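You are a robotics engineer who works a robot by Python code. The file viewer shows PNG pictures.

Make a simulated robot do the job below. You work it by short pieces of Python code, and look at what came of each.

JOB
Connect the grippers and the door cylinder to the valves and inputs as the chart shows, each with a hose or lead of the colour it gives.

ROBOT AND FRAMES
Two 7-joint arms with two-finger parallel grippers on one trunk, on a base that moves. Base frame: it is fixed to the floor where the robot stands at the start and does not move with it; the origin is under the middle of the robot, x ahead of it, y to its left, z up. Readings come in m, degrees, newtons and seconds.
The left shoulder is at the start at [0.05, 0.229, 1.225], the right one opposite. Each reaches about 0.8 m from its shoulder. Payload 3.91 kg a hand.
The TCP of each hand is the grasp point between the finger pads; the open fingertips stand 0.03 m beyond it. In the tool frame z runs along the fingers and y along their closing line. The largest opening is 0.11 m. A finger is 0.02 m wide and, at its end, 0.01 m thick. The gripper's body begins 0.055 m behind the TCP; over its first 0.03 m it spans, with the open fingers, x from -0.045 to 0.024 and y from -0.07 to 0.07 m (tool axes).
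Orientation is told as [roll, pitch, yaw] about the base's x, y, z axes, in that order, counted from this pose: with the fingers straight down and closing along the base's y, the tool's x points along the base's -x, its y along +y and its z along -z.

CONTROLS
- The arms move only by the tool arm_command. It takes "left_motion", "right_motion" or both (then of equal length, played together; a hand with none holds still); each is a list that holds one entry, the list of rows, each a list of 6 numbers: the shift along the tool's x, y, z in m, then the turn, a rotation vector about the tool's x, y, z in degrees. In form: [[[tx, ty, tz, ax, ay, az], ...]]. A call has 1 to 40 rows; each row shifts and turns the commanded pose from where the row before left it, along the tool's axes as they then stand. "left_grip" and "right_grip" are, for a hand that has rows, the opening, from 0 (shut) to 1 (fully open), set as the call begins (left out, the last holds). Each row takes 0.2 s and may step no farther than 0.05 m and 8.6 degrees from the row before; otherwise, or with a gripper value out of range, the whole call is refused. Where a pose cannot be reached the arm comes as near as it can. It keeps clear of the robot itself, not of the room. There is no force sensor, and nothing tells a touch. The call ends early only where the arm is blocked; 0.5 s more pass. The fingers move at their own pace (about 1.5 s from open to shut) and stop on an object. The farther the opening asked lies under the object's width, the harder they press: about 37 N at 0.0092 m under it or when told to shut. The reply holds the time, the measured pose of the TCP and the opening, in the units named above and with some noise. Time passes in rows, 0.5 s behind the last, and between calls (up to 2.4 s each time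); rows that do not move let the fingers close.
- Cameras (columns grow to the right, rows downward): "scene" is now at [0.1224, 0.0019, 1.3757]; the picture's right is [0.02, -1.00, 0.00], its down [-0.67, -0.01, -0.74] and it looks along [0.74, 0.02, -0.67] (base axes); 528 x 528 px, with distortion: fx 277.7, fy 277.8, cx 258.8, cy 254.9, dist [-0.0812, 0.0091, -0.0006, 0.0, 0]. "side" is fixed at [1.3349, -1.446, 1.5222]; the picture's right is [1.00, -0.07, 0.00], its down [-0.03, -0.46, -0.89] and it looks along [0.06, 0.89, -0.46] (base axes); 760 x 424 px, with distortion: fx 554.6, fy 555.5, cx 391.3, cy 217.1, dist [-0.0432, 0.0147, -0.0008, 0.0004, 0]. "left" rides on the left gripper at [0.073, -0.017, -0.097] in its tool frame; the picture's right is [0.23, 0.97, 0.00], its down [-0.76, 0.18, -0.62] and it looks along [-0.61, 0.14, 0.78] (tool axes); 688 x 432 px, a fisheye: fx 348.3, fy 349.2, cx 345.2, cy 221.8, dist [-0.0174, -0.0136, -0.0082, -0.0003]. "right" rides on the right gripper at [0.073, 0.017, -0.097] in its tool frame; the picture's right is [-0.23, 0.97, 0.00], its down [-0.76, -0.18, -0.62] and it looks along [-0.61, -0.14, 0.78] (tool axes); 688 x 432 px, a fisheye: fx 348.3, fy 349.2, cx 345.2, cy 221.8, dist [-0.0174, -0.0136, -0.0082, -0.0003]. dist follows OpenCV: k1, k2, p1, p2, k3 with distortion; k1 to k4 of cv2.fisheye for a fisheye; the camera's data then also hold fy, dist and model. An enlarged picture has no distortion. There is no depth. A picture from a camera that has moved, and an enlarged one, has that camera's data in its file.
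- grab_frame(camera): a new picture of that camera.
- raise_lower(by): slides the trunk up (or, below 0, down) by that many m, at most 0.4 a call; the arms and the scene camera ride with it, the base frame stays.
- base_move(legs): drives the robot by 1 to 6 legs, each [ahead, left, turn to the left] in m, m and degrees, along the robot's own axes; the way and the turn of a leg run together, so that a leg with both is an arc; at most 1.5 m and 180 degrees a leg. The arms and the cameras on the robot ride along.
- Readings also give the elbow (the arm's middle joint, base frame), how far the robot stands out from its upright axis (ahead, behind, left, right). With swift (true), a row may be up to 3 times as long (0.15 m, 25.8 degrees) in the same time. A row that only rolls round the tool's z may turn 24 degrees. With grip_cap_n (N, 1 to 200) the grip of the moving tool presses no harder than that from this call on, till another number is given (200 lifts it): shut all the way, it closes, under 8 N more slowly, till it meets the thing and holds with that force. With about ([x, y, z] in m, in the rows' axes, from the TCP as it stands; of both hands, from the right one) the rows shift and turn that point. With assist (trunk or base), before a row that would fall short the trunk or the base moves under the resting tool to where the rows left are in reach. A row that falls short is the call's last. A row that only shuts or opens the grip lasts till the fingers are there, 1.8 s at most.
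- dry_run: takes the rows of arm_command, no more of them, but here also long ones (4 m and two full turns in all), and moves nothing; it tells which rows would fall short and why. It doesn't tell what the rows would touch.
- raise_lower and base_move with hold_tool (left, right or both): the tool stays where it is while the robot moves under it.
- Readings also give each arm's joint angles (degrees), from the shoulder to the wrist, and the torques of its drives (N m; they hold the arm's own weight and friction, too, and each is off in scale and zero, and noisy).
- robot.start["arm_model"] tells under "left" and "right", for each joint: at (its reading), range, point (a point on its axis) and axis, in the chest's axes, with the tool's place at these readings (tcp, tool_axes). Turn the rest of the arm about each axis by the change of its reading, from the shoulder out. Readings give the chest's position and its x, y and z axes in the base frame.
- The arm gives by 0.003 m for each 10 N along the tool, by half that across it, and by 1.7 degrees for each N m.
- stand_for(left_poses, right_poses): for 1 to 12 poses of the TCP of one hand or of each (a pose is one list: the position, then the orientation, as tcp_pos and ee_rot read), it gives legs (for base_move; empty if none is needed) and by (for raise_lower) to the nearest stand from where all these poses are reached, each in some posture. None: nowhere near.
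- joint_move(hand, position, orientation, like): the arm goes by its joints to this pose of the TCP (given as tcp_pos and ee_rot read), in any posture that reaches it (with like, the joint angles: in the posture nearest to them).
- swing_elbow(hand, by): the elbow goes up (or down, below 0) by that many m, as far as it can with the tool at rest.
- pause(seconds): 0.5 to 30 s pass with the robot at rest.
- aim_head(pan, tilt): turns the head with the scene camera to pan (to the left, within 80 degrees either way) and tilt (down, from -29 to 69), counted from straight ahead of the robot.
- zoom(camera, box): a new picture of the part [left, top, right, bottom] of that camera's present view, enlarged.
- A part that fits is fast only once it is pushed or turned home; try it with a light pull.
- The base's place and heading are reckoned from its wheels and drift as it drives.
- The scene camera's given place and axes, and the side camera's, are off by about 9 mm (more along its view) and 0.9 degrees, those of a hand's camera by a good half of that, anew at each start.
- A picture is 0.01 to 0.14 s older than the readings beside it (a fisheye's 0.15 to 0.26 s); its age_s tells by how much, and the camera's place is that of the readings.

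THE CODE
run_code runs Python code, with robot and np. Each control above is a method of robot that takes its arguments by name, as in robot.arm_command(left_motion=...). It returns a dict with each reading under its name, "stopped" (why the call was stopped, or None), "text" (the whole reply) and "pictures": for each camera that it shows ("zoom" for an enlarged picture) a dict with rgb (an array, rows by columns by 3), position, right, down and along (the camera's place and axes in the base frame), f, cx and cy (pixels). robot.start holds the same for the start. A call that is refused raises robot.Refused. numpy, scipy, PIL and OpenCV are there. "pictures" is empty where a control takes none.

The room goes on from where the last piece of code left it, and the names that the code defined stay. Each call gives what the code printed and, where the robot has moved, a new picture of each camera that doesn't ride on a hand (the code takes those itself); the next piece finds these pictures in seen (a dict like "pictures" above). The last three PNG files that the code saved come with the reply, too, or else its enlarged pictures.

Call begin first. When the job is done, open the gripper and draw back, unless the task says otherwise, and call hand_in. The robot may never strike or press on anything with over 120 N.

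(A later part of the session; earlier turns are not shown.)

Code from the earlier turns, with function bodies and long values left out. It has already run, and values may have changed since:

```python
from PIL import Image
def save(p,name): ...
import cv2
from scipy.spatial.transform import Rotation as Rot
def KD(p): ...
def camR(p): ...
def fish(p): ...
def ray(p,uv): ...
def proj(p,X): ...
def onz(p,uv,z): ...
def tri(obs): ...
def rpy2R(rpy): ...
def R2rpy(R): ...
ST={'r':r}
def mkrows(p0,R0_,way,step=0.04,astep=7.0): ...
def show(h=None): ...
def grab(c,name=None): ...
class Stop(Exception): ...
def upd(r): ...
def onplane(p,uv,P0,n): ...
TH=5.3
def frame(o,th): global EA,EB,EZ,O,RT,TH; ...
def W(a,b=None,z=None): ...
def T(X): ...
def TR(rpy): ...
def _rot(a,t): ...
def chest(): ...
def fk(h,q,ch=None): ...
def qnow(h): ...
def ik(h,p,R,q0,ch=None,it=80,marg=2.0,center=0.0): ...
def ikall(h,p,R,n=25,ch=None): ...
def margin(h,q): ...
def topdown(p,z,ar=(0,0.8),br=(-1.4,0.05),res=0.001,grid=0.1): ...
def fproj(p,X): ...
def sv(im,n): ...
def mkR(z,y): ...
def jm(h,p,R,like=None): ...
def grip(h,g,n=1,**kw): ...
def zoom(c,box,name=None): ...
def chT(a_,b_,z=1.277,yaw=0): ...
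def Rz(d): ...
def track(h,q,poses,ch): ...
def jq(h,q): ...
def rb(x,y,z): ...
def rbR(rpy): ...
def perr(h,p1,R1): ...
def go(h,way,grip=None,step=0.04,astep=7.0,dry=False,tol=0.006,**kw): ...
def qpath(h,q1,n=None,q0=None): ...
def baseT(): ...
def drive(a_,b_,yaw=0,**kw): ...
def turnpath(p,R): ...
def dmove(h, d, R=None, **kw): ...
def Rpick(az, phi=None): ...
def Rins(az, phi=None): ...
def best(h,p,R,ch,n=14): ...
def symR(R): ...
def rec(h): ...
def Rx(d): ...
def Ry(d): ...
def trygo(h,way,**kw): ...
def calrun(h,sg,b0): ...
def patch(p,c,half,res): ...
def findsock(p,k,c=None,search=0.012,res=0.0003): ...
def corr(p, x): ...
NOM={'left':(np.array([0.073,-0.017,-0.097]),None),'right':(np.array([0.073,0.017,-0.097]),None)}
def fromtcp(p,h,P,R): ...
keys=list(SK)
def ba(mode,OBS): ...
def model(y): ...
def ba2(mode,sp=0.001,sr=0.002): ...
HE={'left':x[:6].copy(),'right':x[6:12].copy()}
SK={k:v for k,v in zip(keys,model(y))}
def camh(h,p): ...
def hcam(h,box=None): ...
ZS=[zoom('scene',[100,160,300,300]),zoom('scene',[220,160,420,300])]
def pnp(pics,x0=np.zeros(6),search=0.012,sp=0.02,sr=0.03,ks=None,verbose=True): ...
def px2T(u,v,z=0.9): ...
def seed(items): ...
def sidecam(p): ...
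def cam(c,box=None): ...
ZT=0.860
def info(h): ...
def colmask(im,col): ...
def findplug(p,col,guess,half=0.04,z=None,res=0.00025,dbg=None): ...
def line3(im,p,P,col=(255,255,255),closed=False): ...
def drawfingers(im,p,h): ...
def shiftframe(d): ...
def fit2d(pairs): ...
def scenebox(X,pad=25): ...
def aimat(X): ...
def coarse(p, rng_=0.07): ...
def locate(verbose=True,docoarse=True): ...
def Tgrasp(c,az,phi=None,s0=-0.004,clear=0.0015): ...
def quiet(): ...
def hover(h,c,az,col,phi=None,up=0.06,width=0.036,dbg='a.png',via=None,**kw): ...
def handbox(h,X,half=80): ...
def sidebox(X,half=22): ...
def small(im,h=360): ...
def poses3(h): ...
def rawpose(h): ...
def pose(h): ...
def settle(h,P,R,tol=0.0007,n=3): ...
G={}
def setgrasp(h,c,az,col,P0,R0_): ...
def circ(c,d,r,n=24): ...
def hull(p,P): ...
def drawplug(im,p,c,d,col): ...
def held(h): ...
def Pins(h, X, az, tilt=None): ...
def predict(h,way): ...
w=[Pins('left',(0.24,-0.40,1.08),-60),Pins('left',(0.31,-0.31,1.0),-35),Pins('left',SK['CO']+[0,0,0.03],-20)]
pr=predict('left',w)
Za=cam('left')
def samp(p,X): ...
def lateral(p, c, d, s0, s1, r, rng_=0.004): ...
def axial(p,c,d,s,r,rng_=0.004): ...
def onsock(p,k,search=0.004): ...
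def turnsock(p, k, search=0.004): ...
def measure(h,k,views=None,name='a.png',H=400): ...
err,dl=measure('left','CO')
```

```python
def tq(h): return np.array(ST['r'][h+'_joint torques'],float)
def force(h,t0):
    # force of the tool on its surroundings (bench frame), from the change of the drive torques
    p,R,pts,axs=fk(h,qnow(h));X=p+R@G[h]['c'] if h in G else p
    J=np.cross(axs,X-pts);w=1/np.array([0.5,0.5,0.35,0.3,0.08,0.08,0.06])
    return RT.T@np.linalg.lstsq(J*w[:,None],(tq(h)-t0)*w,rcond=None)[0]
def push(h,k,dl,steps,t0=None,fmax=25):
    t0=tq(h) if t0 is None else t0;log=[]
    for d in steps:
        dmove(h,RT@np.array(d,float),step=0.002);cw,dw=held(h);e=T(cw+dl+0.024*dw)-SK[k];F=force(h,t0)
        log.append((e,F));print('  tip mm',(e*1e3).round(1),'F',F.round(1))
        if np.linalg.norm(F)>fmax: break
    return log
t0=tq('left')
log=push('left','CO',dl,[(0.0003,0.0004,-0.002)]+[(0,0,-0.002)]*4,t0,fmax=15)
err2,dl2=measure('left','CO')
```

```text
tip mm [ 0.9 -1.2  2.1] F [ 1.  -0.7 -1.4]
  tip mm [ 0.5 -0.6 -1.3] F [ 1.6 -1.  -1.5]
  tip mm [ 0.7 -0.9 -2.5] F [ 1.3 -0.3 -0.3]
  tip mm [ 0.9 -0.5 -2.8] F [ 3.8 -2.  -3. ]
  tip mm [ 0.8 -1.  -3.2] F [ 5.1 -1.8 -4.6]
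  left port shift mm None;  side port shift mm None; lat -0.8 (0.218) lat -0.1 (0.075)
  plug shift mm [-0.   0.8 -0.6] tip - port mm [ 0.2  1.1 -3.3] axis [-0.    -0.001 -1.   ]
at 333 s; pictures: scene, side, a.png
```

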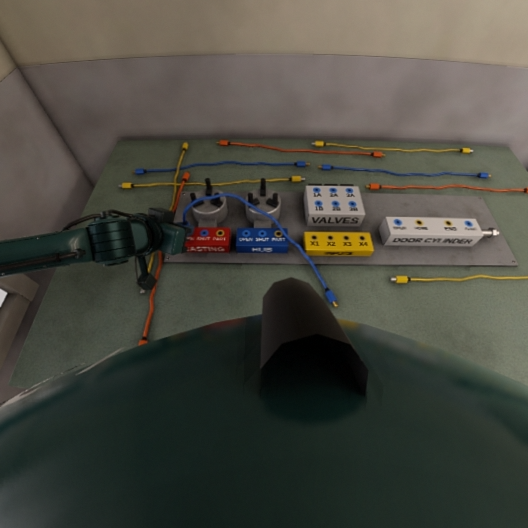

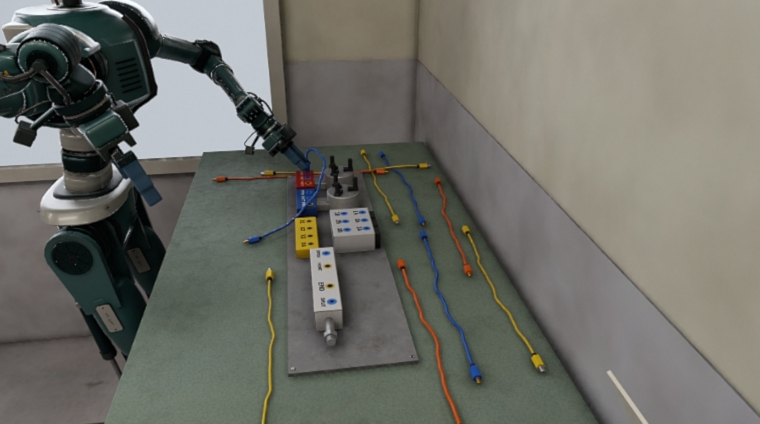

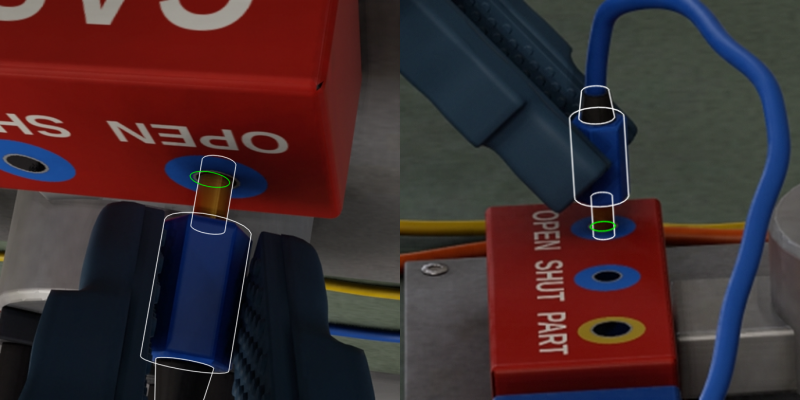

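```python
def look(h,k,name='a.png',views=None,H=400):
    mid=W(SK[k]+[0,0,0.012]);ims=[]
    for v in (views or [h,'side']):
        if v=='side': p=cam('side',sidebox(mid,20))
        elif v=='scene':
            p0=cam('scene');uv=fproj(p0,mid)[0];p=cam('scene',[uv[0]-22,uv[1]-22,uv[0]+22,uv[1]+22])
        else:
            dist=np.linalg.norm(mid-pose(v)[0]-pose(v)[1]@NOM[v][0]);p=cam(v,handbox(v,mid,max(30,350*0.033/dist)))
        im=p['rgb']
        if im.shape[1]>im.shape[0]: m=(im.shape[1]-im.shape[0])//2;im=im[:,m:m+im.shape[0]]
        ims.append(small(im,H))
    im=np.hstack(ims)
    if name: sv(im,name)
    return im
for i in range(6):
    log=push('left','CO',dl,[(0,0,-0.002)],t0)
    if np.linalg.norm(log[-1][1])>22 or log[-1][0][2]<-0.0115: break
look('left','CO');
```

```text
tip mm [ 0.9 -0.8 -5.8] F [ 4.1 -2.3 -3.8]
  tip mm [ 0.8 -0.7 -6.4] F [ 1.9 -2.3 -5.1]
  tip mm [ 1.1 -0.7 -7.1] F [ 4.1 -3.7 -9.3]
  tip mm [ 1.  -0.8 -7.9] F [  5.1  -4.1 -11.6]
  tip mm [ 1.  -0.5 -9.9] F [  4.8  -5.3 -11.2]
  tip mm [  0.4  -0.8 -12. ] F [  5.2  -3.7 -10.1]
at 336 s; pictures: scene, side, a.png
```

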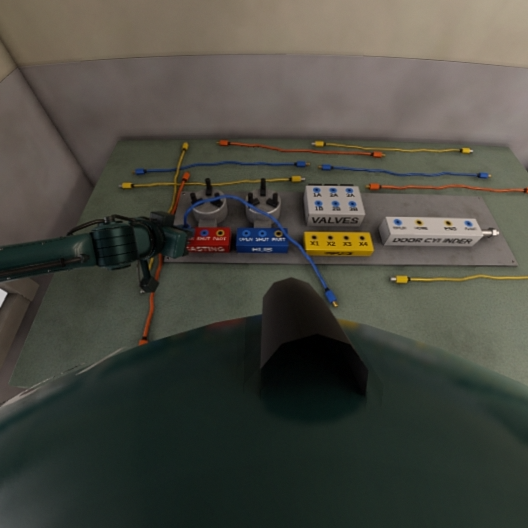

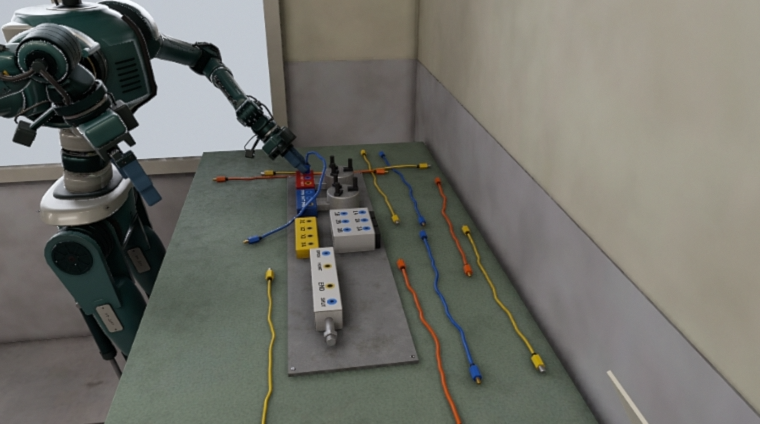

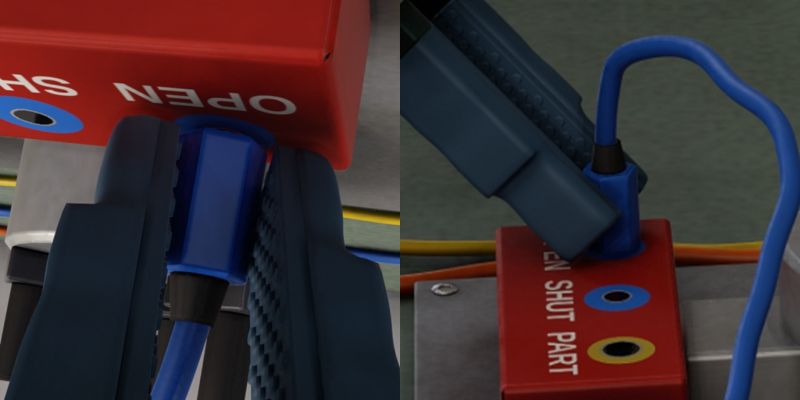

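```python
log=push('left','CO',dl,[(0,0,-0.0015)]*3,t0,fmax=20)
i1=look('left','CO',None,H=300)
print('ease off');
for i in range(10):
    log=push('left','CO',dl,[(-0.0002,0.0002,0.0015)],t0)
    if log[-1][1][2]>3.5 or log[-1][0][2]>-0.0105: break
i2=look('left','CO',None,H=300);sv(np.hstack([i1,i2]),'a.png')
```

```text
tip mm [  0.7  -0.7 -11.8] F [  3.   -3.5 -10.1]
  tip mm [  0.7  -0.7 -12.2] F [  6.3  -5.  -15.8]
  tip mm [  0.8  -0.7 -12. ] F [  7.4  -5.4 -18.2]
ease off
  tip mm [  0.6  -1.2 -11.9] F [  2.2  -3.1 -12.8]
  tip mm [  0.8  -1.  -11.7] F [  1.6  -2.7 -10.8]
  tip mm [  0.6  -1.  -11.8] F [ 1.3 -2.2 -8.8]
  tip mm [  0.7  -0.6 -12. ] F [-1.9  0.1 -4.8]
  tip mm [  0.8  -1.1 -11.7] F [-1.2  0.5 -1.3]
  tip mm [  0.9  -1.2 -11.6] F [-1.8  0.8 -0. ]
  tip mm [  0.8  -1.  -12.8] F [-2.7  1.6  1.4]
  tip mm [  0.7  -0.9 -12.7] F [-5.8  3.7  5.4]
at 340 s; pictures: scene, side, a.png
```

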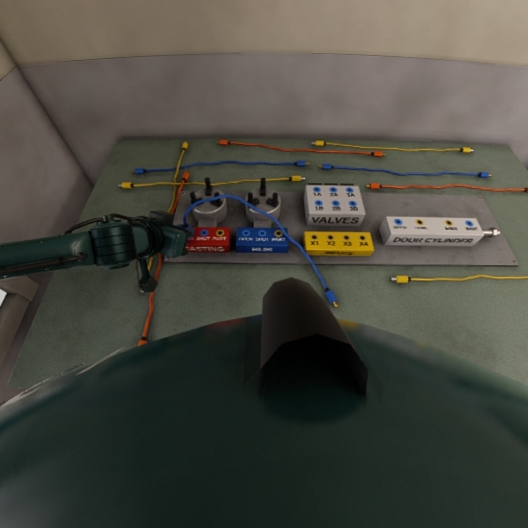

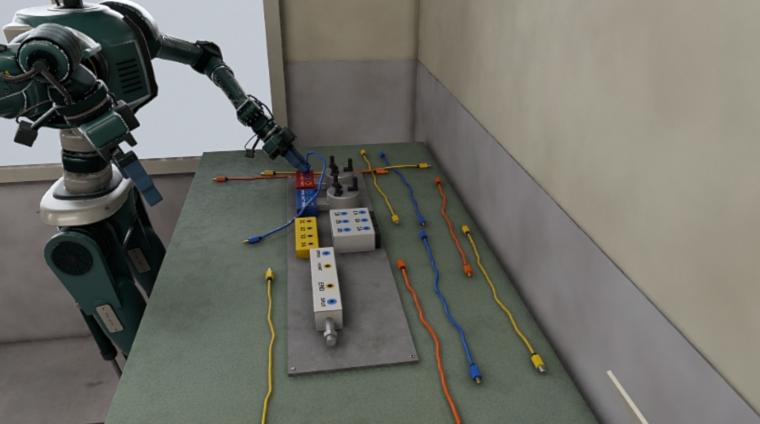

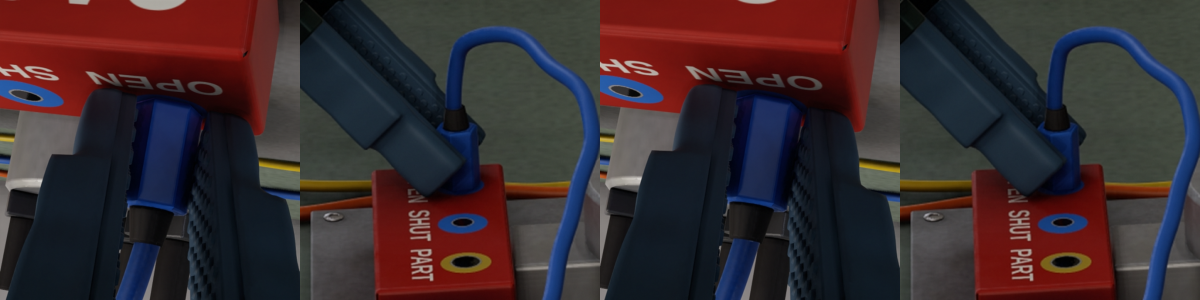

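```python
dmove('left',RT@np.array([0.001,-0.001,-0.002]))
grip('left',0.024/0.11)
p,R=pose('left');hd=R[:,2].copy();hd[2]=0;hd/=np.linalg.norm(hd)
go('left',[(p-0.03*hd+[0,0,0.004],R)],step=0.01);upd(robot.pause(seconds=0.5))
def seat(h,k,col,name='a.png',views=None,H=400):
    mid=W(SK[k]+[0,0,0.012]);ims=[]
    for v in (views or [h,'side']):
        if v=='side': p=cam('side',sidebox(mid,20))
        elif v=='scene':
            p0=cam('scene');uv=fproj(p0,mid)[0];p=cam('scene',[uv[0]-22,uv[1]-22,uv[0]+22,uv[1]+22])
        else:
            dist=np.linalg.norm(mid-pose(v)[0]-pose(v)[1]@NOM[v][0]);p=cam(v,handbox(v,mid,max(30,350*0.028/dist)))
        im=p['rgb'].copy()
        if v=='side': drawplug(im,p,mid,-EZ,col)
        if im.shape[1]>im.shape[0]: m=(im.shape[1]-im.shape[0])//2;im=im[:,m:m+im.shape[0]]
        ims.append(small(im,H))
    im=np.hstack(ims)
    if name: sv(im,name)
    return im
seat('left','CO','blue',H=500);
```

```text
at 343 s; pictures: scene, side, a.png
```

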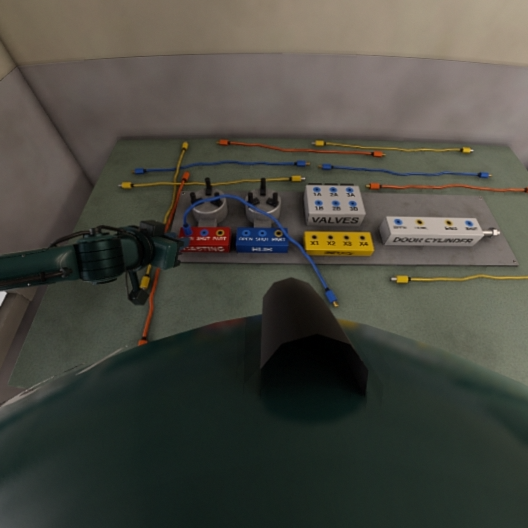

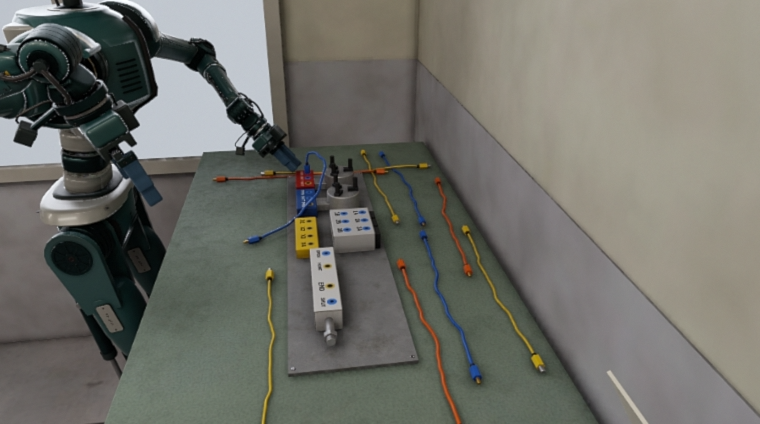

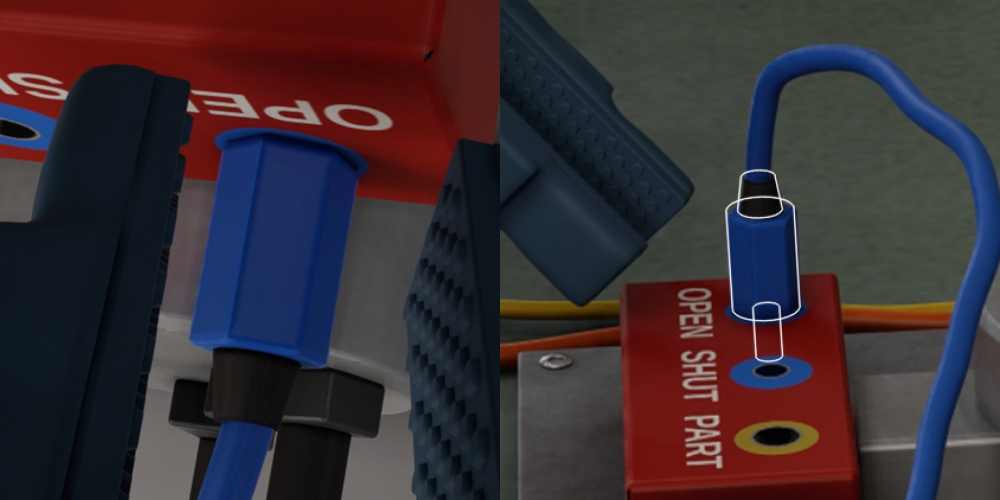

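```python
p,R=pose('left');go('left',[(p-0.06*hd+[0,0,0.1],R)]);del G['left']
go('right',[(W(0.08,-0.92,1.0),RT@Rins(110,20))]);upd(robot.pause(seconds=0.5));info('right')
P1=cam('right');save(P1,'a.png');D1=cam('side',[0,130,260,400]);save(D1,'b.png');print(baseT())
```

```text
right T [ 0.079  -0.9196  1.0013] z [-0.12  0.32 -0.94] w 0.1097 q [85, 113, -104, 115, 103, -79, -112] elb [-0.183 -0.978  1.275]
[-0.1268 -0.4566 -0.0223]
at 347 s; pictures: scene, side, a.png, b.png
```

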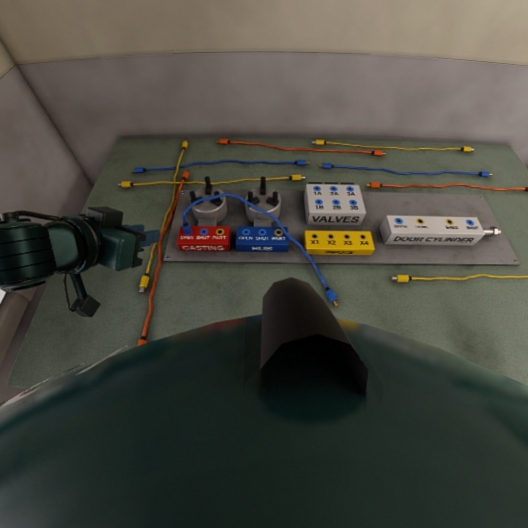

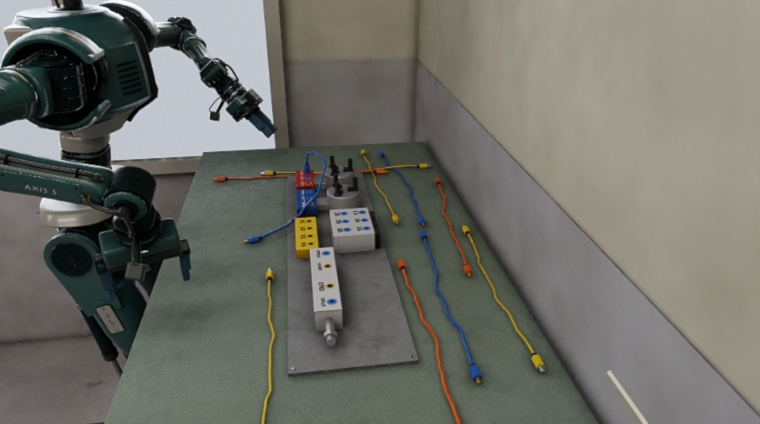

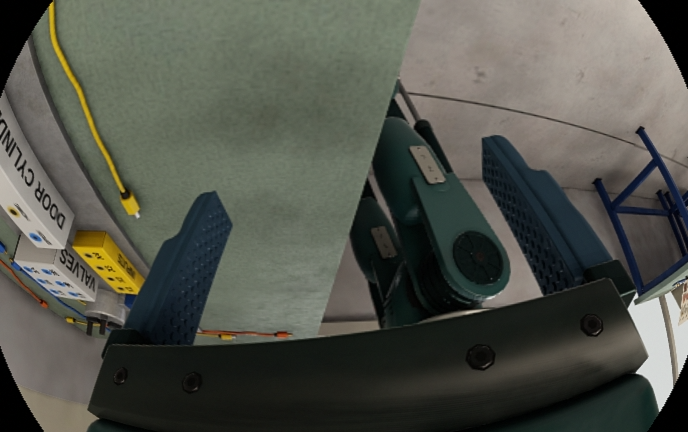

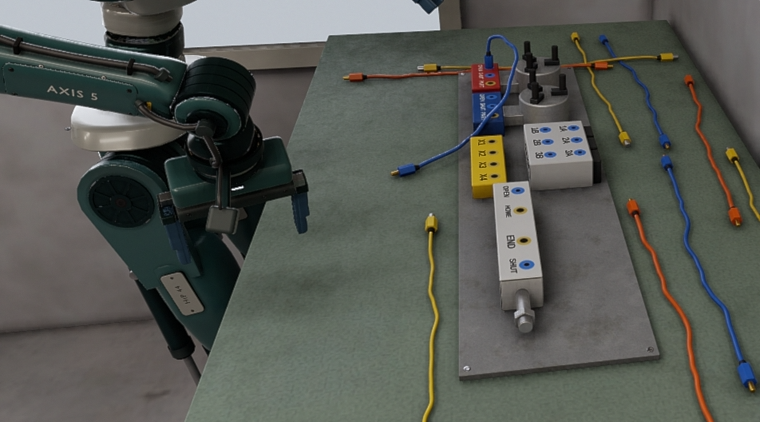

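```python
bb=baseT()
for n,u1,u2 in [('disc',(478,258),(122,201)),('plate',(427,165),(182,293))]:
    X,e=tri([(P1,u1),(D1,u2)]);print(n,T(X)-[bb[0],bb[1],0],e)
for uv in [(412,250),(385,200),(375,165)]:
    print(uv,[ (T(onplane(P1,uv,W(0,bb[1]-y,0),EB))-[bb[0],bb[1],0]).round(3) for y in (0.06,0.11)])
quiet()
```

```text
disc [-0.0372 -0.1745  0.8742] [0.0009533323850283989, 0.0009533323850281606]
plate [ 0.0026 -0.1673  0.7013] [0.0006418730477353555, 0.0006418730477354159]
(412, 250) [array([ 0.014, -0.06 ,  0.801]), array([ 0.035, -0.11 ,  0.827])]
(385, 200) [array([ 0.047, -0.06 ,  0.697]), array([ 0.065, -0.11 ,  0.734])]
(375, 165) [array([ 0.055, -0.06 ,  0.613]), array([ 0.072, -0.11 ,  0.657])]
at 347 s; pictures: none, as the robot has not moved
```

```python
PS=cam('scene')
def sceneplug(col,guess,dbg=None,half=0.05):
    p0=cam('scene');uv=fproj(p0,W(guess[0],guess[1],ZT))[0];d=np.linalg.norm(W(guess[0],guess[1],ZT)-p0['position']);r=max(44,278*0.08/d*1.3)
    p=cam('scene',[max(0,uv[0]-r),max(0,uv[1]-r),min(527,uv[0]+r),min(527,uv[1]+r)]);return findplug(p,col,guess,half=half,dbg=dbg)
print(sceneplug('orange',(0.687,-0.785)),sceneplug('blue',(0.2,-0.6)))
print(findplug(cam('side',sidebox(W(0.725,-1.09,ZT))),'yellow',(0.725,-1.09)))
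for name,c,az,st in [('or',(0.687,-0.785),-62,(-0.18,-0.735,1.14,-55)),('ye',(0.725,-1.09),-52,(-0.18,-1.02,1.14,-55)),('ye',(0.725,-1.09),-52,(-0.18,-1.02,1.10,-55))]:
    P,R=Tgrasp(c,az,40,s0=0.001);ch=chT(*st);o=best('left',W(P),RT@R,ch)
    print(name,[(q.round().astype(int).tolist(),round(margin('left',q)),T(fk('left',q,ch)[2][3]).round(2)) for q in o.values()])
info('left');quiet()
```

```text
(array([ 0.6878, -0.7855,  0.867 ]), np.float64(-95.0), 0.867798388004303) (array([ 0.2225, -0.5852,  0.867 ]), np.float64(-156.0), 1.0630030632019043)
(array([ 0.721 , -1.0763,  0.867 ]), np.float64(-91.0), 0.9179654717445374)
or [([36, 57, 4, 38, -99, 62, -60], 36, array([ 0.32, -0.59,  1.01])), ([70, 34, 93, 38, -23, -78, 90], 36, array([ 0.33, -0.72,  1.06]))]
ye [([72, 38, 94, 25, -28, -62, 101], 23, array([ 0.33, -0.99,  1.07])), ([79, 39, 116, 25, 129, 58, -84], 23, array([ 0.34, -0.99,  1.09]))]
ye [([84, 36, 108, 32, -48, -64, 97], 30, array([ 0.33, -1.01,  1.07])), ([51, 53, 2, 32, -116, 59, -49], 30, array([ 0.33, -0.91,  1.  ]))]
left T [ 0.2533 -0.2398  1.0292] z [ 0.66 -0.24 -0.71] w 0.0236 q [63, 77, -90, 142, 24, -53, 65] elb [0.005 0.07  1.229]
at 347 s; pictures: none, as the robot has not moved
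```

```python
go('left',[(rb(0.45,0.15,1.2),chest()[1]@Rins(-15,30))]);info('left')
go('right',[(rb(0.33,-0.36,1.12),chest()[1]@Rins(60,20)),(rb(0.40,-0.25,1.22),chest()[1]@Rins(15,25))]);info('right')
drive(-0.33,-0.735);drive(-0.28,-0.735,-55);aimat([0.4,-0.6,0.9]);locate();quiet()
```

```text
left T [ 0.3218 -0.3034  1.2015] z [ 0.48 -0.13 -0.87] w 0.0236 q [92, 49, -72, 123, 76, -90, 57] elb [ 0.139 -0.004  1.278]
right T [ 0.2677 -0.7044  1.2204] z [ 0.41  0.1  -0.9 ] w 0.1097 q [109, 70, -84, 129, 92, -87, 45] elb [ 0.038 -0.969  1.313]
base [-0.3329 -0.7334 -0.0223]
base [ -0.2804  -0.7382 -55.4223]
coarse [ 0.     0.06   0.056 -3.   ]
LOCATE: only 0
at 361 s; pictures: scene, side
```

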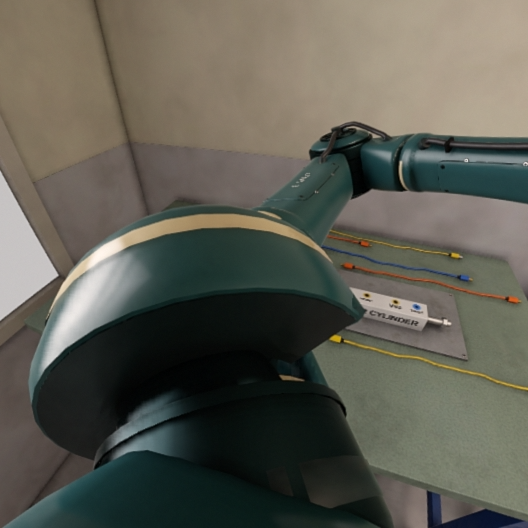

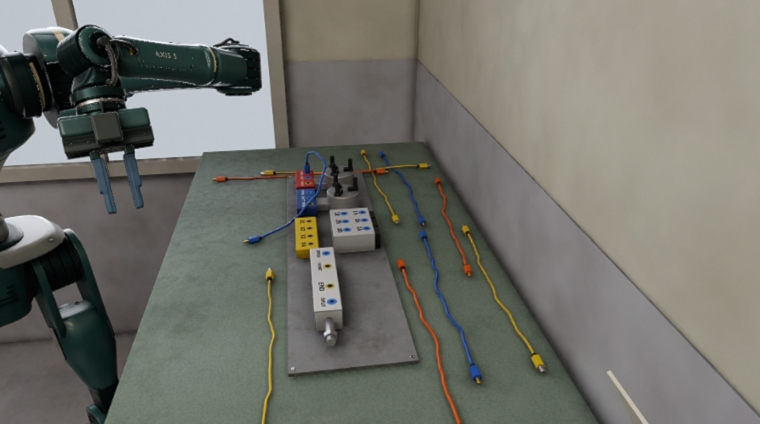

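```python
FR_NOW=(O.copy(),TH)
# frame at the time the reference zooms were taken: recover it from those pictures
ref=[corr(p,HE['scene']) for p in ZS]
def _inframe(ps):
    pairs=[]
    for p in ps:
        for k in SK:
            o=findsock(p,k,search=0.015)
            if o is not None: pairs.append((k,o[1]))
    return pairs
for it in range(3):
    pr=_inframe(ref);d,e=fit2d(pr);shiftframe(d)
print(len(pr),d,np.median(e))
RES=0.0005
def gray(im): return cv2.GaussianBlur(im.mean(2).astype(np.float32),(0,0),1.2)
LAB={}
for k in SK:
    c_=SK[k]+[-0.0165,0,0];p=ref[1] if k[0]=='D' else ref[0]
    im,ok,n=patch(p,c_,0.017,RES);LAB[k]=(c_,gray(im)[n-14:n+15,:].copy())
sv(np.vstack([np.hstack([LAB[k][1] for k in keys[:10]]),np.hstack([LAB[k][1] for k in keys[10:]])]).astype(np.uint8),'b.png')
frame(FR_NOW[0][:2],FR_NOW[1])
def labelmaps(p,search):
    out={}
    for k,(c_,t) in LAB.items():
        d=W(c_)-p['position'];L=np.linalg.norm(d)
        if (d@camR(p))[2]<0.03 or -d[2]/L<0.25 or L/p['f']>0.0016: continue
        im,ok,n=patch(p,c_,0.017+search,RES);g=gray(im)[20:-20,:];okc=ok[20:-20,:]
        if okc.mean()<0.2: continue
        sc=cv2.matchTemplate(g,t,cv2.TM_CCOEFF_NORMED);sc[cv2.matchTemplate((~okc).astype(np.float32),np.ones_like(t),cv2.TM_CCORR)>0.5]=0
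        sd=cv2.matchTemplate(g*g,np.ones_like(t),cv2.TM_CCORR)/t.size-(cv2.matchTemplate(g,np.ones_like(t),cv2.TM_CCORR)/t.size)**2;sc[sd<20]=0
        out[k]=sc
    return out
def relocate(getpics,search=0.05,verbose=True):
    ps=getpics()
    if search>0.01:
        M={}
        for p in ps:
            for k,m in labelmaps(p,search).items(): M[k]=np.maximum(M.get(k,0),m)
        best=(-1,)
        for yaw in np.arange(-4,4.01,0.25):
            tot=0
            for k,m in M.items():
                v=LAB[k][0][:2]-[0.4,-0.6];dv=Rz(yaw)[:2,:2]@v-v
                mm=cv2.dilate(np.clip(m-0.35,0,1)**2,np.ones((3,3)))
                tot=tot+cv2.warpAffine(mm,np.float32([[1,0,dv[1]/RES],[0,1,dv[0]/RES]]),mm.shape[::-1])
            i,j=np.unravel_index(np.argmax(tot),tot.shape)
            if tot[i,j]>best[0]: best=(tot[i,j],-(i-tot.shape[0]//2)*RES,-(j-tot.shape[1]//2)*RES,yaw)
        if verbose: print('coarse',np.round(best,3))
        if best[0]<0.5: raise Stop('not located')
        shiftframe(best[1:])
    pairs=[]
    for p in ps:
        for k,m in labelmaps(p,0.005).items():
            i,j=np.unravel_index(m.argmax(),m.shape)
            if m[i,j]<0.78 or i in (0,m.shape[0]-1) or j in (0,m.shape[1]-1): continue
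            sub=lambda a,b,c_:0.5*(a-c_)/(a-2*b+c_)
            fi=i+sub(*m[i-1:i+2,j])-m.shape[0]//2;fj=j+sub(*m[i,j-1:j+2])-m.shape[1]//2
            pairs.append((k,SK[k]+[-fi*RES,-fj*RES,0]))
    if len(pairs)<3: raise Stop('too few labels %d'%len(pairs))
    d,e=fit2d(pairs);shiftframe(d)
    if verbose: print('fine',len(pairs),'labels',d.round(4),'median err',np.median(e).round(5),'base',baseT().round(4))
def handpics(h):
    return [cam(h)]
trygo('left',[(W(0.27,-0.72,1.12),RT@Rins(-25,10))]);upd(robot.pause(seconds=0.5));info('left')
save(cam('left'),'a.png');relocate(lambda:handpics('left'))
```

```text
30 [-0. -0.  0.] 6.0515409294406946e-05
left T [ 0.2693 -0.72    1.1227] z [ 0.16 -0.08 -0.98] w 0.0236 q [79, 107, -72, 126, 89, -88, 50] elb [ 0.145 -0.422  1.287]
coarse [ 5.832  0.001 -0.014 -0.75 ]
fine 20 labels [-0.     -0.0001 -0.0221] median err 0.00011 base [ -0.2793  -0.7334 -54.6502]
at 364 s; pictures: scene, side, b.png, a.png
```

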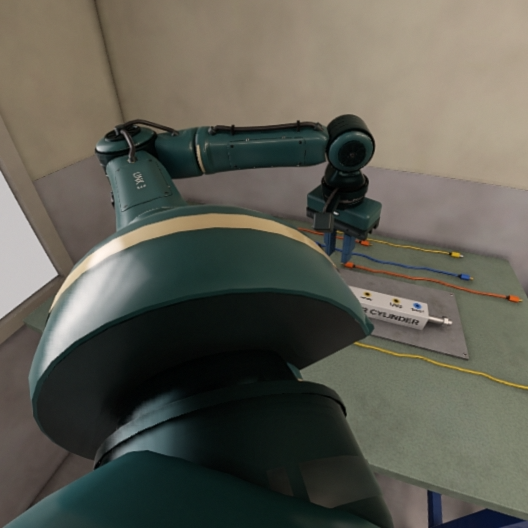

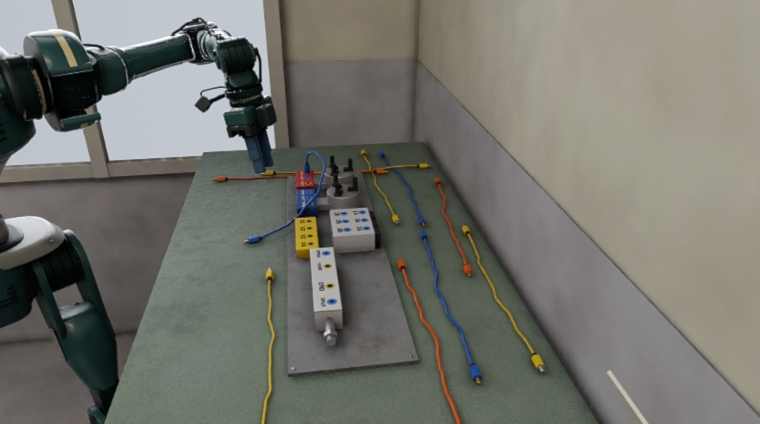

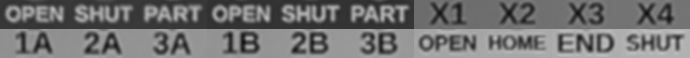

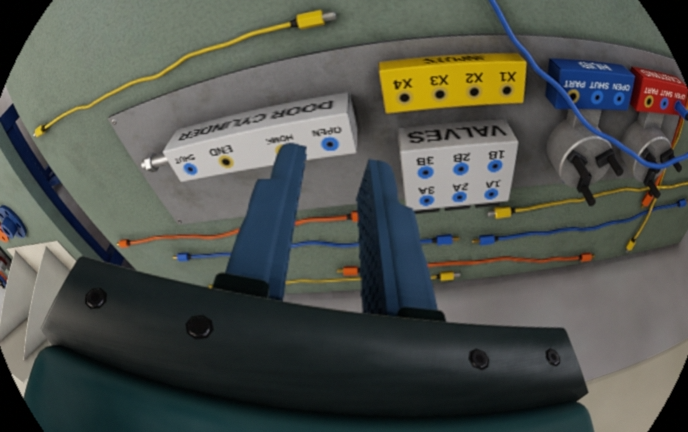

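```python
go('left',[(W(0.33,-0.72,1.24),RT@Rins(-25,10))])
upd(robot.raise_lower(by=-0.13));drive(-0.205,-0.735,-55)
upd(robot.pause(seconds=0.5));relocate(lambda:handpics('left'),0.02);info('left');info('right');print(ST['r']['chest position'])
save(cam('side',[0,150,260,424]),'a.png')
```

```text
base [ -0.2062  -0.7369 -54.9502]
coarse [3.119 0.002 0.    0.   ]
fine 9 labels [ 0.0003 -0.0003 -0.1017] median err 0.00014 base [ -0.2074  -0.7376 -54.8485]
left T [ 0.4038 -0.7217  1.1094] z [ 0.16 -0.07 -0.99] w 0.0236 q [83, 93, -55, 105, 91, -110, 42] elb [ 0.264 -0.471  1.156]
right T [-0.1815 -1.2056  1.0905] z [ 0.32 -0.28 -0.9 ] w 0.1097 q [108, 70, -84, 129, 92, -86, 45] elb [-0.533 -1.167  1.184]
[0.7003, -0.5135, 1.144]
at 370 s; pictures: scene, side, a.png
```

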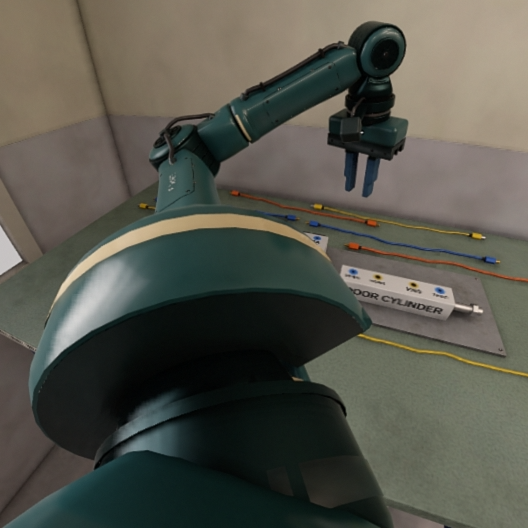

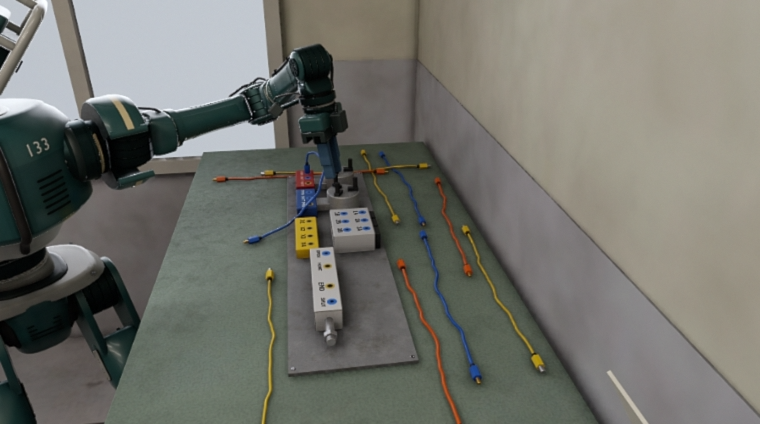

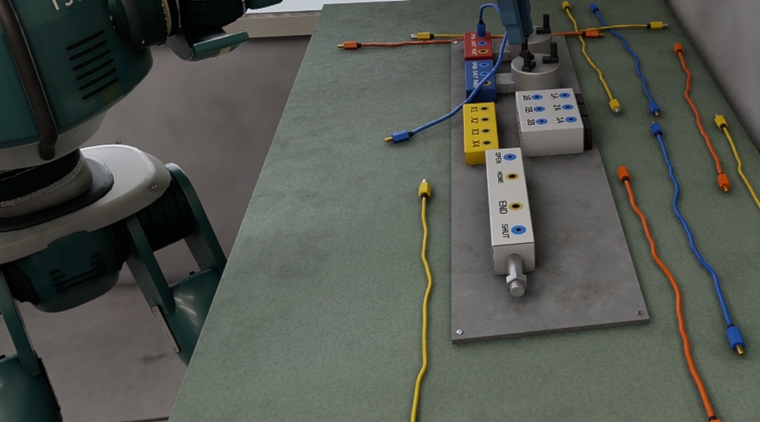

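```python
drive(-0.178,-0.735,-55);upd(robot.pause(seconds=0.5));relocate(lambda:handpics('left'),0.012)
c=np.array([0.6878,-0.7855]);azt=-62
P,R=Tgrasp(c,azt,40,s0=0.001)
w=[(W(0.5,-0.74,1.10),RT@Rins(-70,20)),(W(P+[0,0,0.08]),RT@R),(W(P),RT@R)]
print(go('left',w,dry=True)['text']);print(predict('left',w)[::3].round(2));quiet()
```

```text
base [ -0.1791  -0.7317 -54.9485]
coarse [2.833 0.002 0.002 0.   ]
fine 8 labels [-0.0004 -0.0006  0.0108] median err 0.00011 base [ -0.1806  -0.733  -54.9593]
left hand would fall short: row 28, 29, 30, 31, 32 (row 28: joint 7 at its end (1 is at the shoulder); short by 0.01 m and 7.0 degrees; another posture of the arm reaches the last pose; with assist the robot looks for a place from which the rows are in reach)
[[  83.16   93.34  -55.2   103.59   91.16 -107.2    32.37    0.      0.29   -0.46    1.16]
 [  82.48   92.93  -56.74   96.17   93.07  -98.88    4.06    0.      0.29   -0.47    1.15]
 [  81.58   90.77  -58.04   89.07   93.32  -93.91  -23.63    0.      0.3    -0.48    1.15]
 [  79.49   90.53  -60.17   89.03   87.53  -86.78  -47.45    0.      0.3    -0.48    1.15]
 [  76.95   91.21  -62.83   88.79   83.91  -76.57  -71.23    0.      0.3    -0.47    1.15]
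 [  74.28   91.87  -65.87   87.01   83.3   -64.43  -96.37    0.      0.3    -0.47    1.15]
 [  71.79   91.43  -68.94   82.41   87.58  -52.27 -125.5     0.      0.3    -0.47    1.15]
 [  69.71   88.86  -71.33   73.85   99.62  -43.49 -162.23    0.      0.31   -0.49    1.14]
 [  58.84   87.49  -64.77   76.39   87.84  -34.13 -170.      0.05    0.31   -0.49    1.14]
 [ 120.16   82.02 -145.     74.84   81.75  -12.38 -170.      0.07    0.32   -0.51    1.16]]
at 371 s; pictures: scene, side
```

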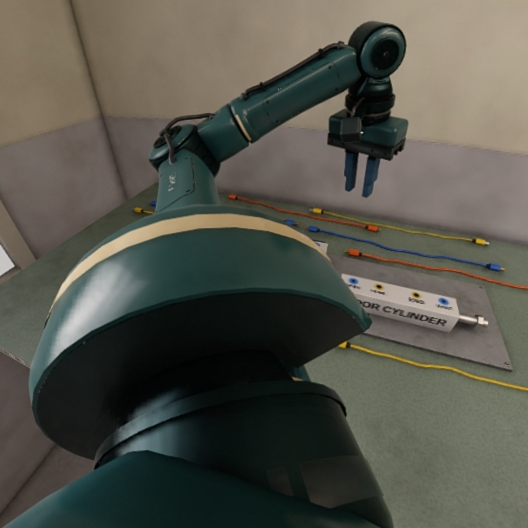

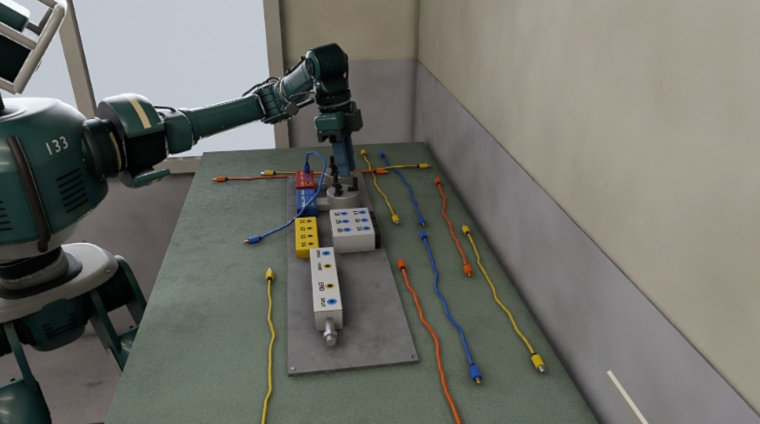

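```python
def flipq(q):
    q=np.array(q,float);q[4]+=180 if q[4]<0 else -180;q[5]*=-1;q[6]+=180 if q[6]<0 else -180;return q
tp=W(0.52,-0.78,1.13);tR=RT@Rpick(-62,60)
q,e=ik('left',tp,tR,[80,88,-62,90,-85,65,0]);print(q,e)
jm('left',tp,tR,q);info('left')
w=[(W(P+[0,0,0.08]),RT@R),(W(P),RT@R)]
print(go('left',w,dry=True)['text']);print(predict('left',w)[::3].round(2));quiet()
```

```text
[ 85.7396  87.396  -57.4057  88.0952 -87.8219  88.4883  -6.0267] 3.3397698190746203e-06
left T [ 0.5206 -0.7796  1.1299] z [ 0.23 -0.44 -0.87] w 0.0236 q [74, 87, -45, 88, -88, 89, -6] elb [ 0.309 -0.492  1.148]
every row is in reach
[[ 70.84  88.33 -46.97  85.41 -86.61  81.86 -10.02   0.     0.31  -0.49   1.15]
 [ 63.7   87.85 -52.98  74.51 -78.64  62.94 -23.55   0.     0.31  -0.49   1.14]
 [ 58.43  79.94 -54.91  55.39 -65.63  52.21 -44.13   0.     0.32  -0.52   1.12]
 [ 51.5   71.5  -52.76  40.97 -55.32  48.21 -60.46   0.     0.33  -0.56   1.08]]
at 376 s; pictures: scene, side
```

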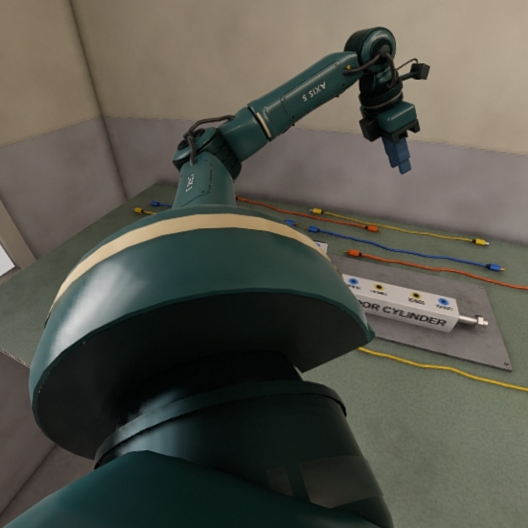

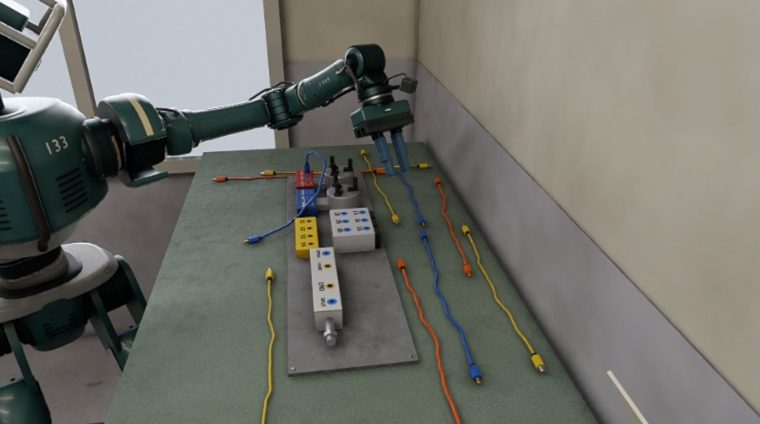

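```python
def seeplug(h,c,col,half=0.045,dbg=None):
    upd(robot.pause(seconds=0.5));X=W(c[0],c[1],ZT+0.007);dist=np.linalg.norm(X-pose(h)[0]-pose(h)[1]@NOM[h][0])
    Z=cam(h,handbox(h,X,min(130,350*0.045/dist)));return findplug(Z,col,c,half=half,dbg=dbg)
def angd(a,b): return (a-b+180)%360-180
def pick(h,c,az,col,azt=None,phi=None,s0=-0.006,width=0.034,up=0.06,via=None,clear=0.0007,lift=0.03,name='a.png'):
    fixed=azt is not None
    P,R=Tgrasp(c,azt if fixed else az,phi,s0,clear)
    w=(via or [])+[(W(P+[0,0,up]),RT@R)]
    t=go(h,w+[(W(P),RT@R)],dry=True)['text']
    if 'short' in t: print(t);raise Stop('dry')
    go(h,w,grip=width/0.11)
    c2,az2,sc=seeplug(h,c,col,dbg='d.png');print('plug',c2[:2],az2,round(sc,2))
    if sc<0.8 or abs(angd(az2,az))>25 or np.linalg.norm(c2[:2]-np.array(c)[:2])>0.02: raise Stop('plug not as expected')
    P,R=Tgrasp(c2,azt if fixed else az2,phi,s0,clear)
    go(h,[(W(P+[0,0,0.018]),RT@R)],step=0.02)
    c3,az3,sc=seeplug(h,c2,col,half=0.03)
    if sc>0.85 and abs(angd(az3,az2))<8: c2,az2=c3,az3
    P,R=Tgrasp(c2,azt if fixed else az2,phi,s0,clear)
    go(h,[(W(P+[0,0,0.0005]),RT@R)],step=0.006);e=settle(h,W(P),RT@R,tol=0.0009,n=2)
    grip(h,0,grip_cap_n=200);P0,R0_=pose(h);wd=ST['r'][h+'_gripper_width'];print('off mm',((T(P0)-P)*1e3).round(1),'width',wd)
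    setgrasp(h,c2,azt if fixed else az2,col,P0,R0_)
    if lift: go(h,[(P0+[0,0,lift],R0_)],step=0.01)
    upd(robot.pause(seconds=0.5));cw,dw=held(h);ims=[]
    for p in (cam(h,handbox(h,cw,75)),cam('side',sidebox(cw,20))):
        im=p['rgb'].copy();drawplug(im,p,cw,dw,col)
        if im.shape[1]>im.shape[0]: m=(im.shape[1]-im.shape[0])//2;im=im[:,m:m+im.shape[0]]
        ims.append(small(im,330))
    ims.append(small(np.array(Image.open('d.png')),330));import os;os.remove('d.png')
    sv(np.hstack(ims),name);info(h)
    if wd<0.012: raise Stop('no plug in the jaws')
pick('left',(0.6878,-0.7855),-95,'orange',azt=-70,phi=40,s0=0.0,lift=0.02)
```

```text
plug [ 0.6833 -0.7857] -96.0 1.09
off mm [-0.1  0.5  0.6] width 0.0146
left T [ 0.6762 -0.7703  0.9073] z [ 0.27 -0.72 -0.64] w 0.0146 q [54, 66, -48, 29, -57, 59, -73] elb [ 0.331 -0.583  1.073]
at 384 s; pictures: scene, side, a.png
```

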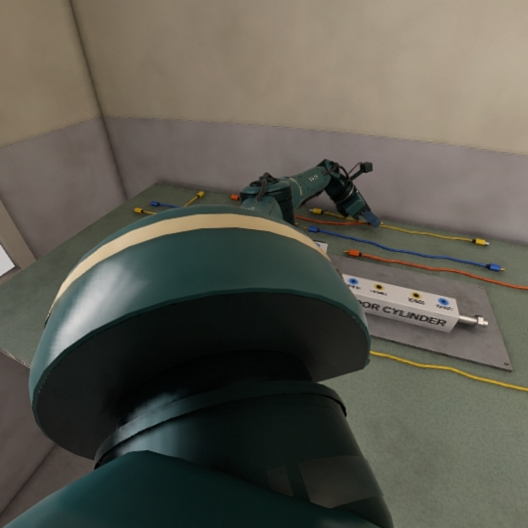

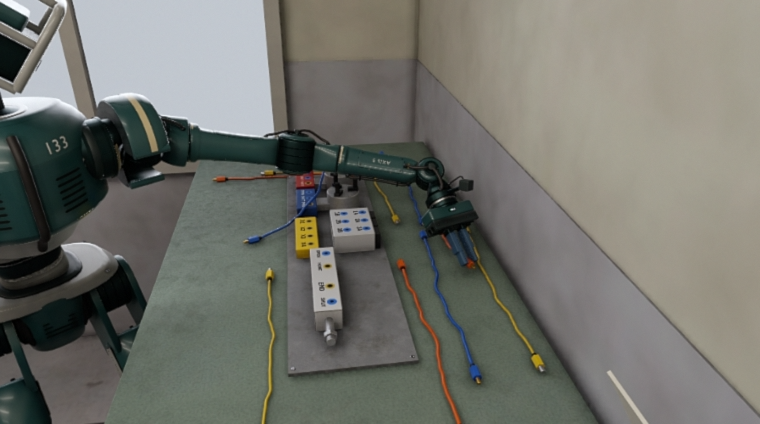

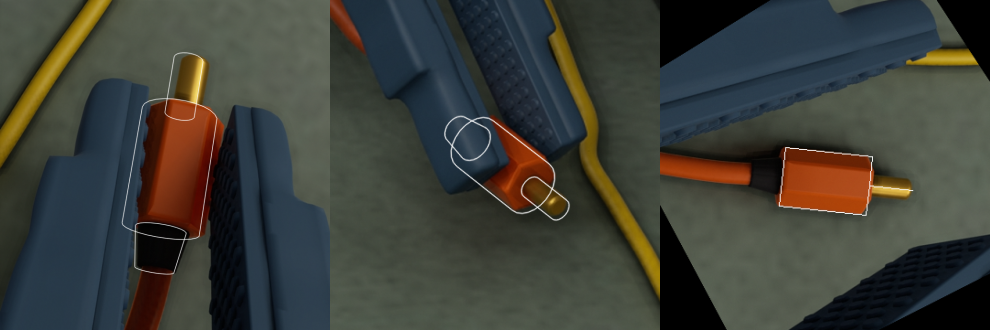

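```python
w=[(W(0.655,-0.74,1.02),RT@Rpick(-70,35)),(W(0.63,-0.65,1.17),RT@Rpick(-65,25)),(W(0.60,-0.56,1.32),RT@Rpick(-55,20)),(W(0.56,-0.52,1.45),RT@Rpick(-55,20))]
trygo('left',w,step=0.025,astep=4);upd(robot.pause(seconds=1));info('left')
```

```text
skip left hand would fall short: row 17 (row 17: joint 4 at its end (1 is at the shoulder); short by 0.022 m and 0.0 degrees; the last pose is in reach with the trun
left T [ 0.6764 -0.7705  0.9079] z [ 0.27 -0.72 -0.64] w 0.0146 q [54, 66, -48, 29, -57, 59, -73] elb [ 0.331 -0.583  1.073]
at 385 s; pictures: scene, side
```

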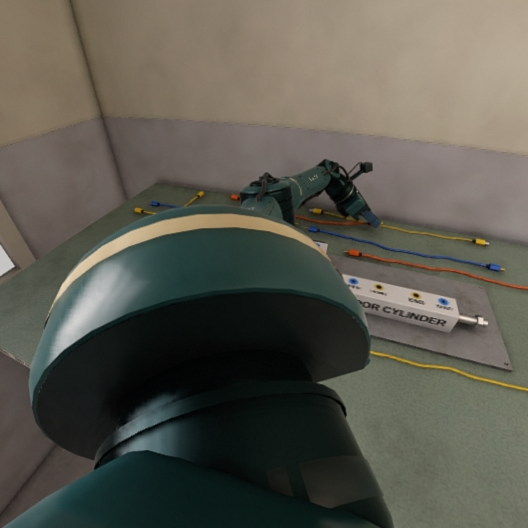

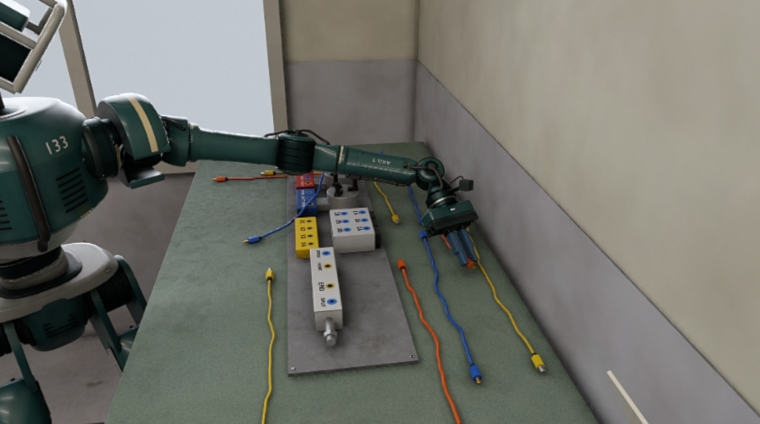

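```python
w=[(W(0.66,-0.74,1.02),RT@Rpick(-65,35)),(W(0.67,-0.64,1.16),RT@Rpick(-45,20)),(W(0.67,-0.55,1.30),RT@Rpick(-25,5)),(W(0.65,-0.53,1.46),RT@Rpick(-15,-5))]
trygo('left',w,step=0.025,astep=4);upd(robot.pause(seconds=1));info('left')
```

```text
left T [ 0.6498 -0.5336  1.4609] z [ 0.96 -0.26  0.09] w 0.0146 q [25, 133, -31, 60, -36, 15, -20] elb [ 0.186 -0.451  1.334]
at 391 s; pictures: scene, side
```

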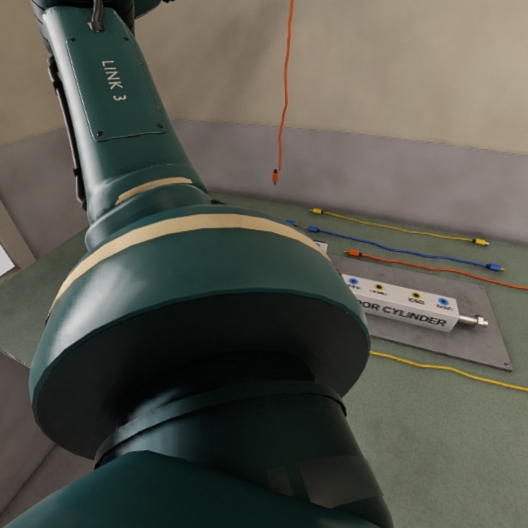

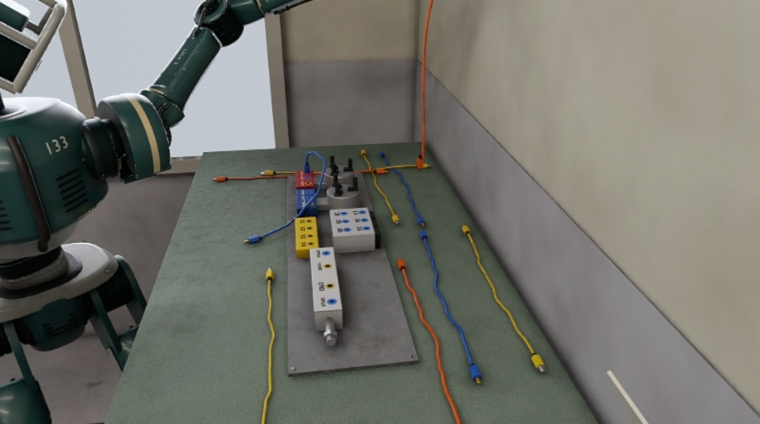

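```python
go('left',[(W(0.50,-0.58,1.47),RT@Rpick(-40,5))],step=0.015,astep=4);info('left')
drive(-0.50,-0.55,-55);info('left')
w=[(W(0.11,-0.36,1.40),RT@Rpick(-50,10))]
trygo('left',w,step=0.012,astep=3);upd(robot.pause(seconds=2));info('left');aimat([0.15,-0.6,0.9])
```

```text
left T [ 0.4988 -0.5806  1.4705] z [ 0.76 -0.64 -0.09] w 0.0146 q [50, 136, -24, 77, -39, 46, -21] elb [ 0.13 -0.39  1.3 ]
base [ -0.5041  -0.5425 -55.4593]
left T [ 0.1765 -0.3959  1.4699] z [ 0.76 -0.64 -0.09] w 0.0146 q [50, 136, -24, 77, -39, 46, -21] elb [-0.193 -0.204  1.299]
left T [ 0.1105 -0.3612  1.4002] z [ 0.63 -0.76 -0.17] w 0.0146 q [74, 135, -34, 89, -42, 61, -24] elb [-0.215 -0.161  1.222]
at 405 s; pictures: scene, side
```

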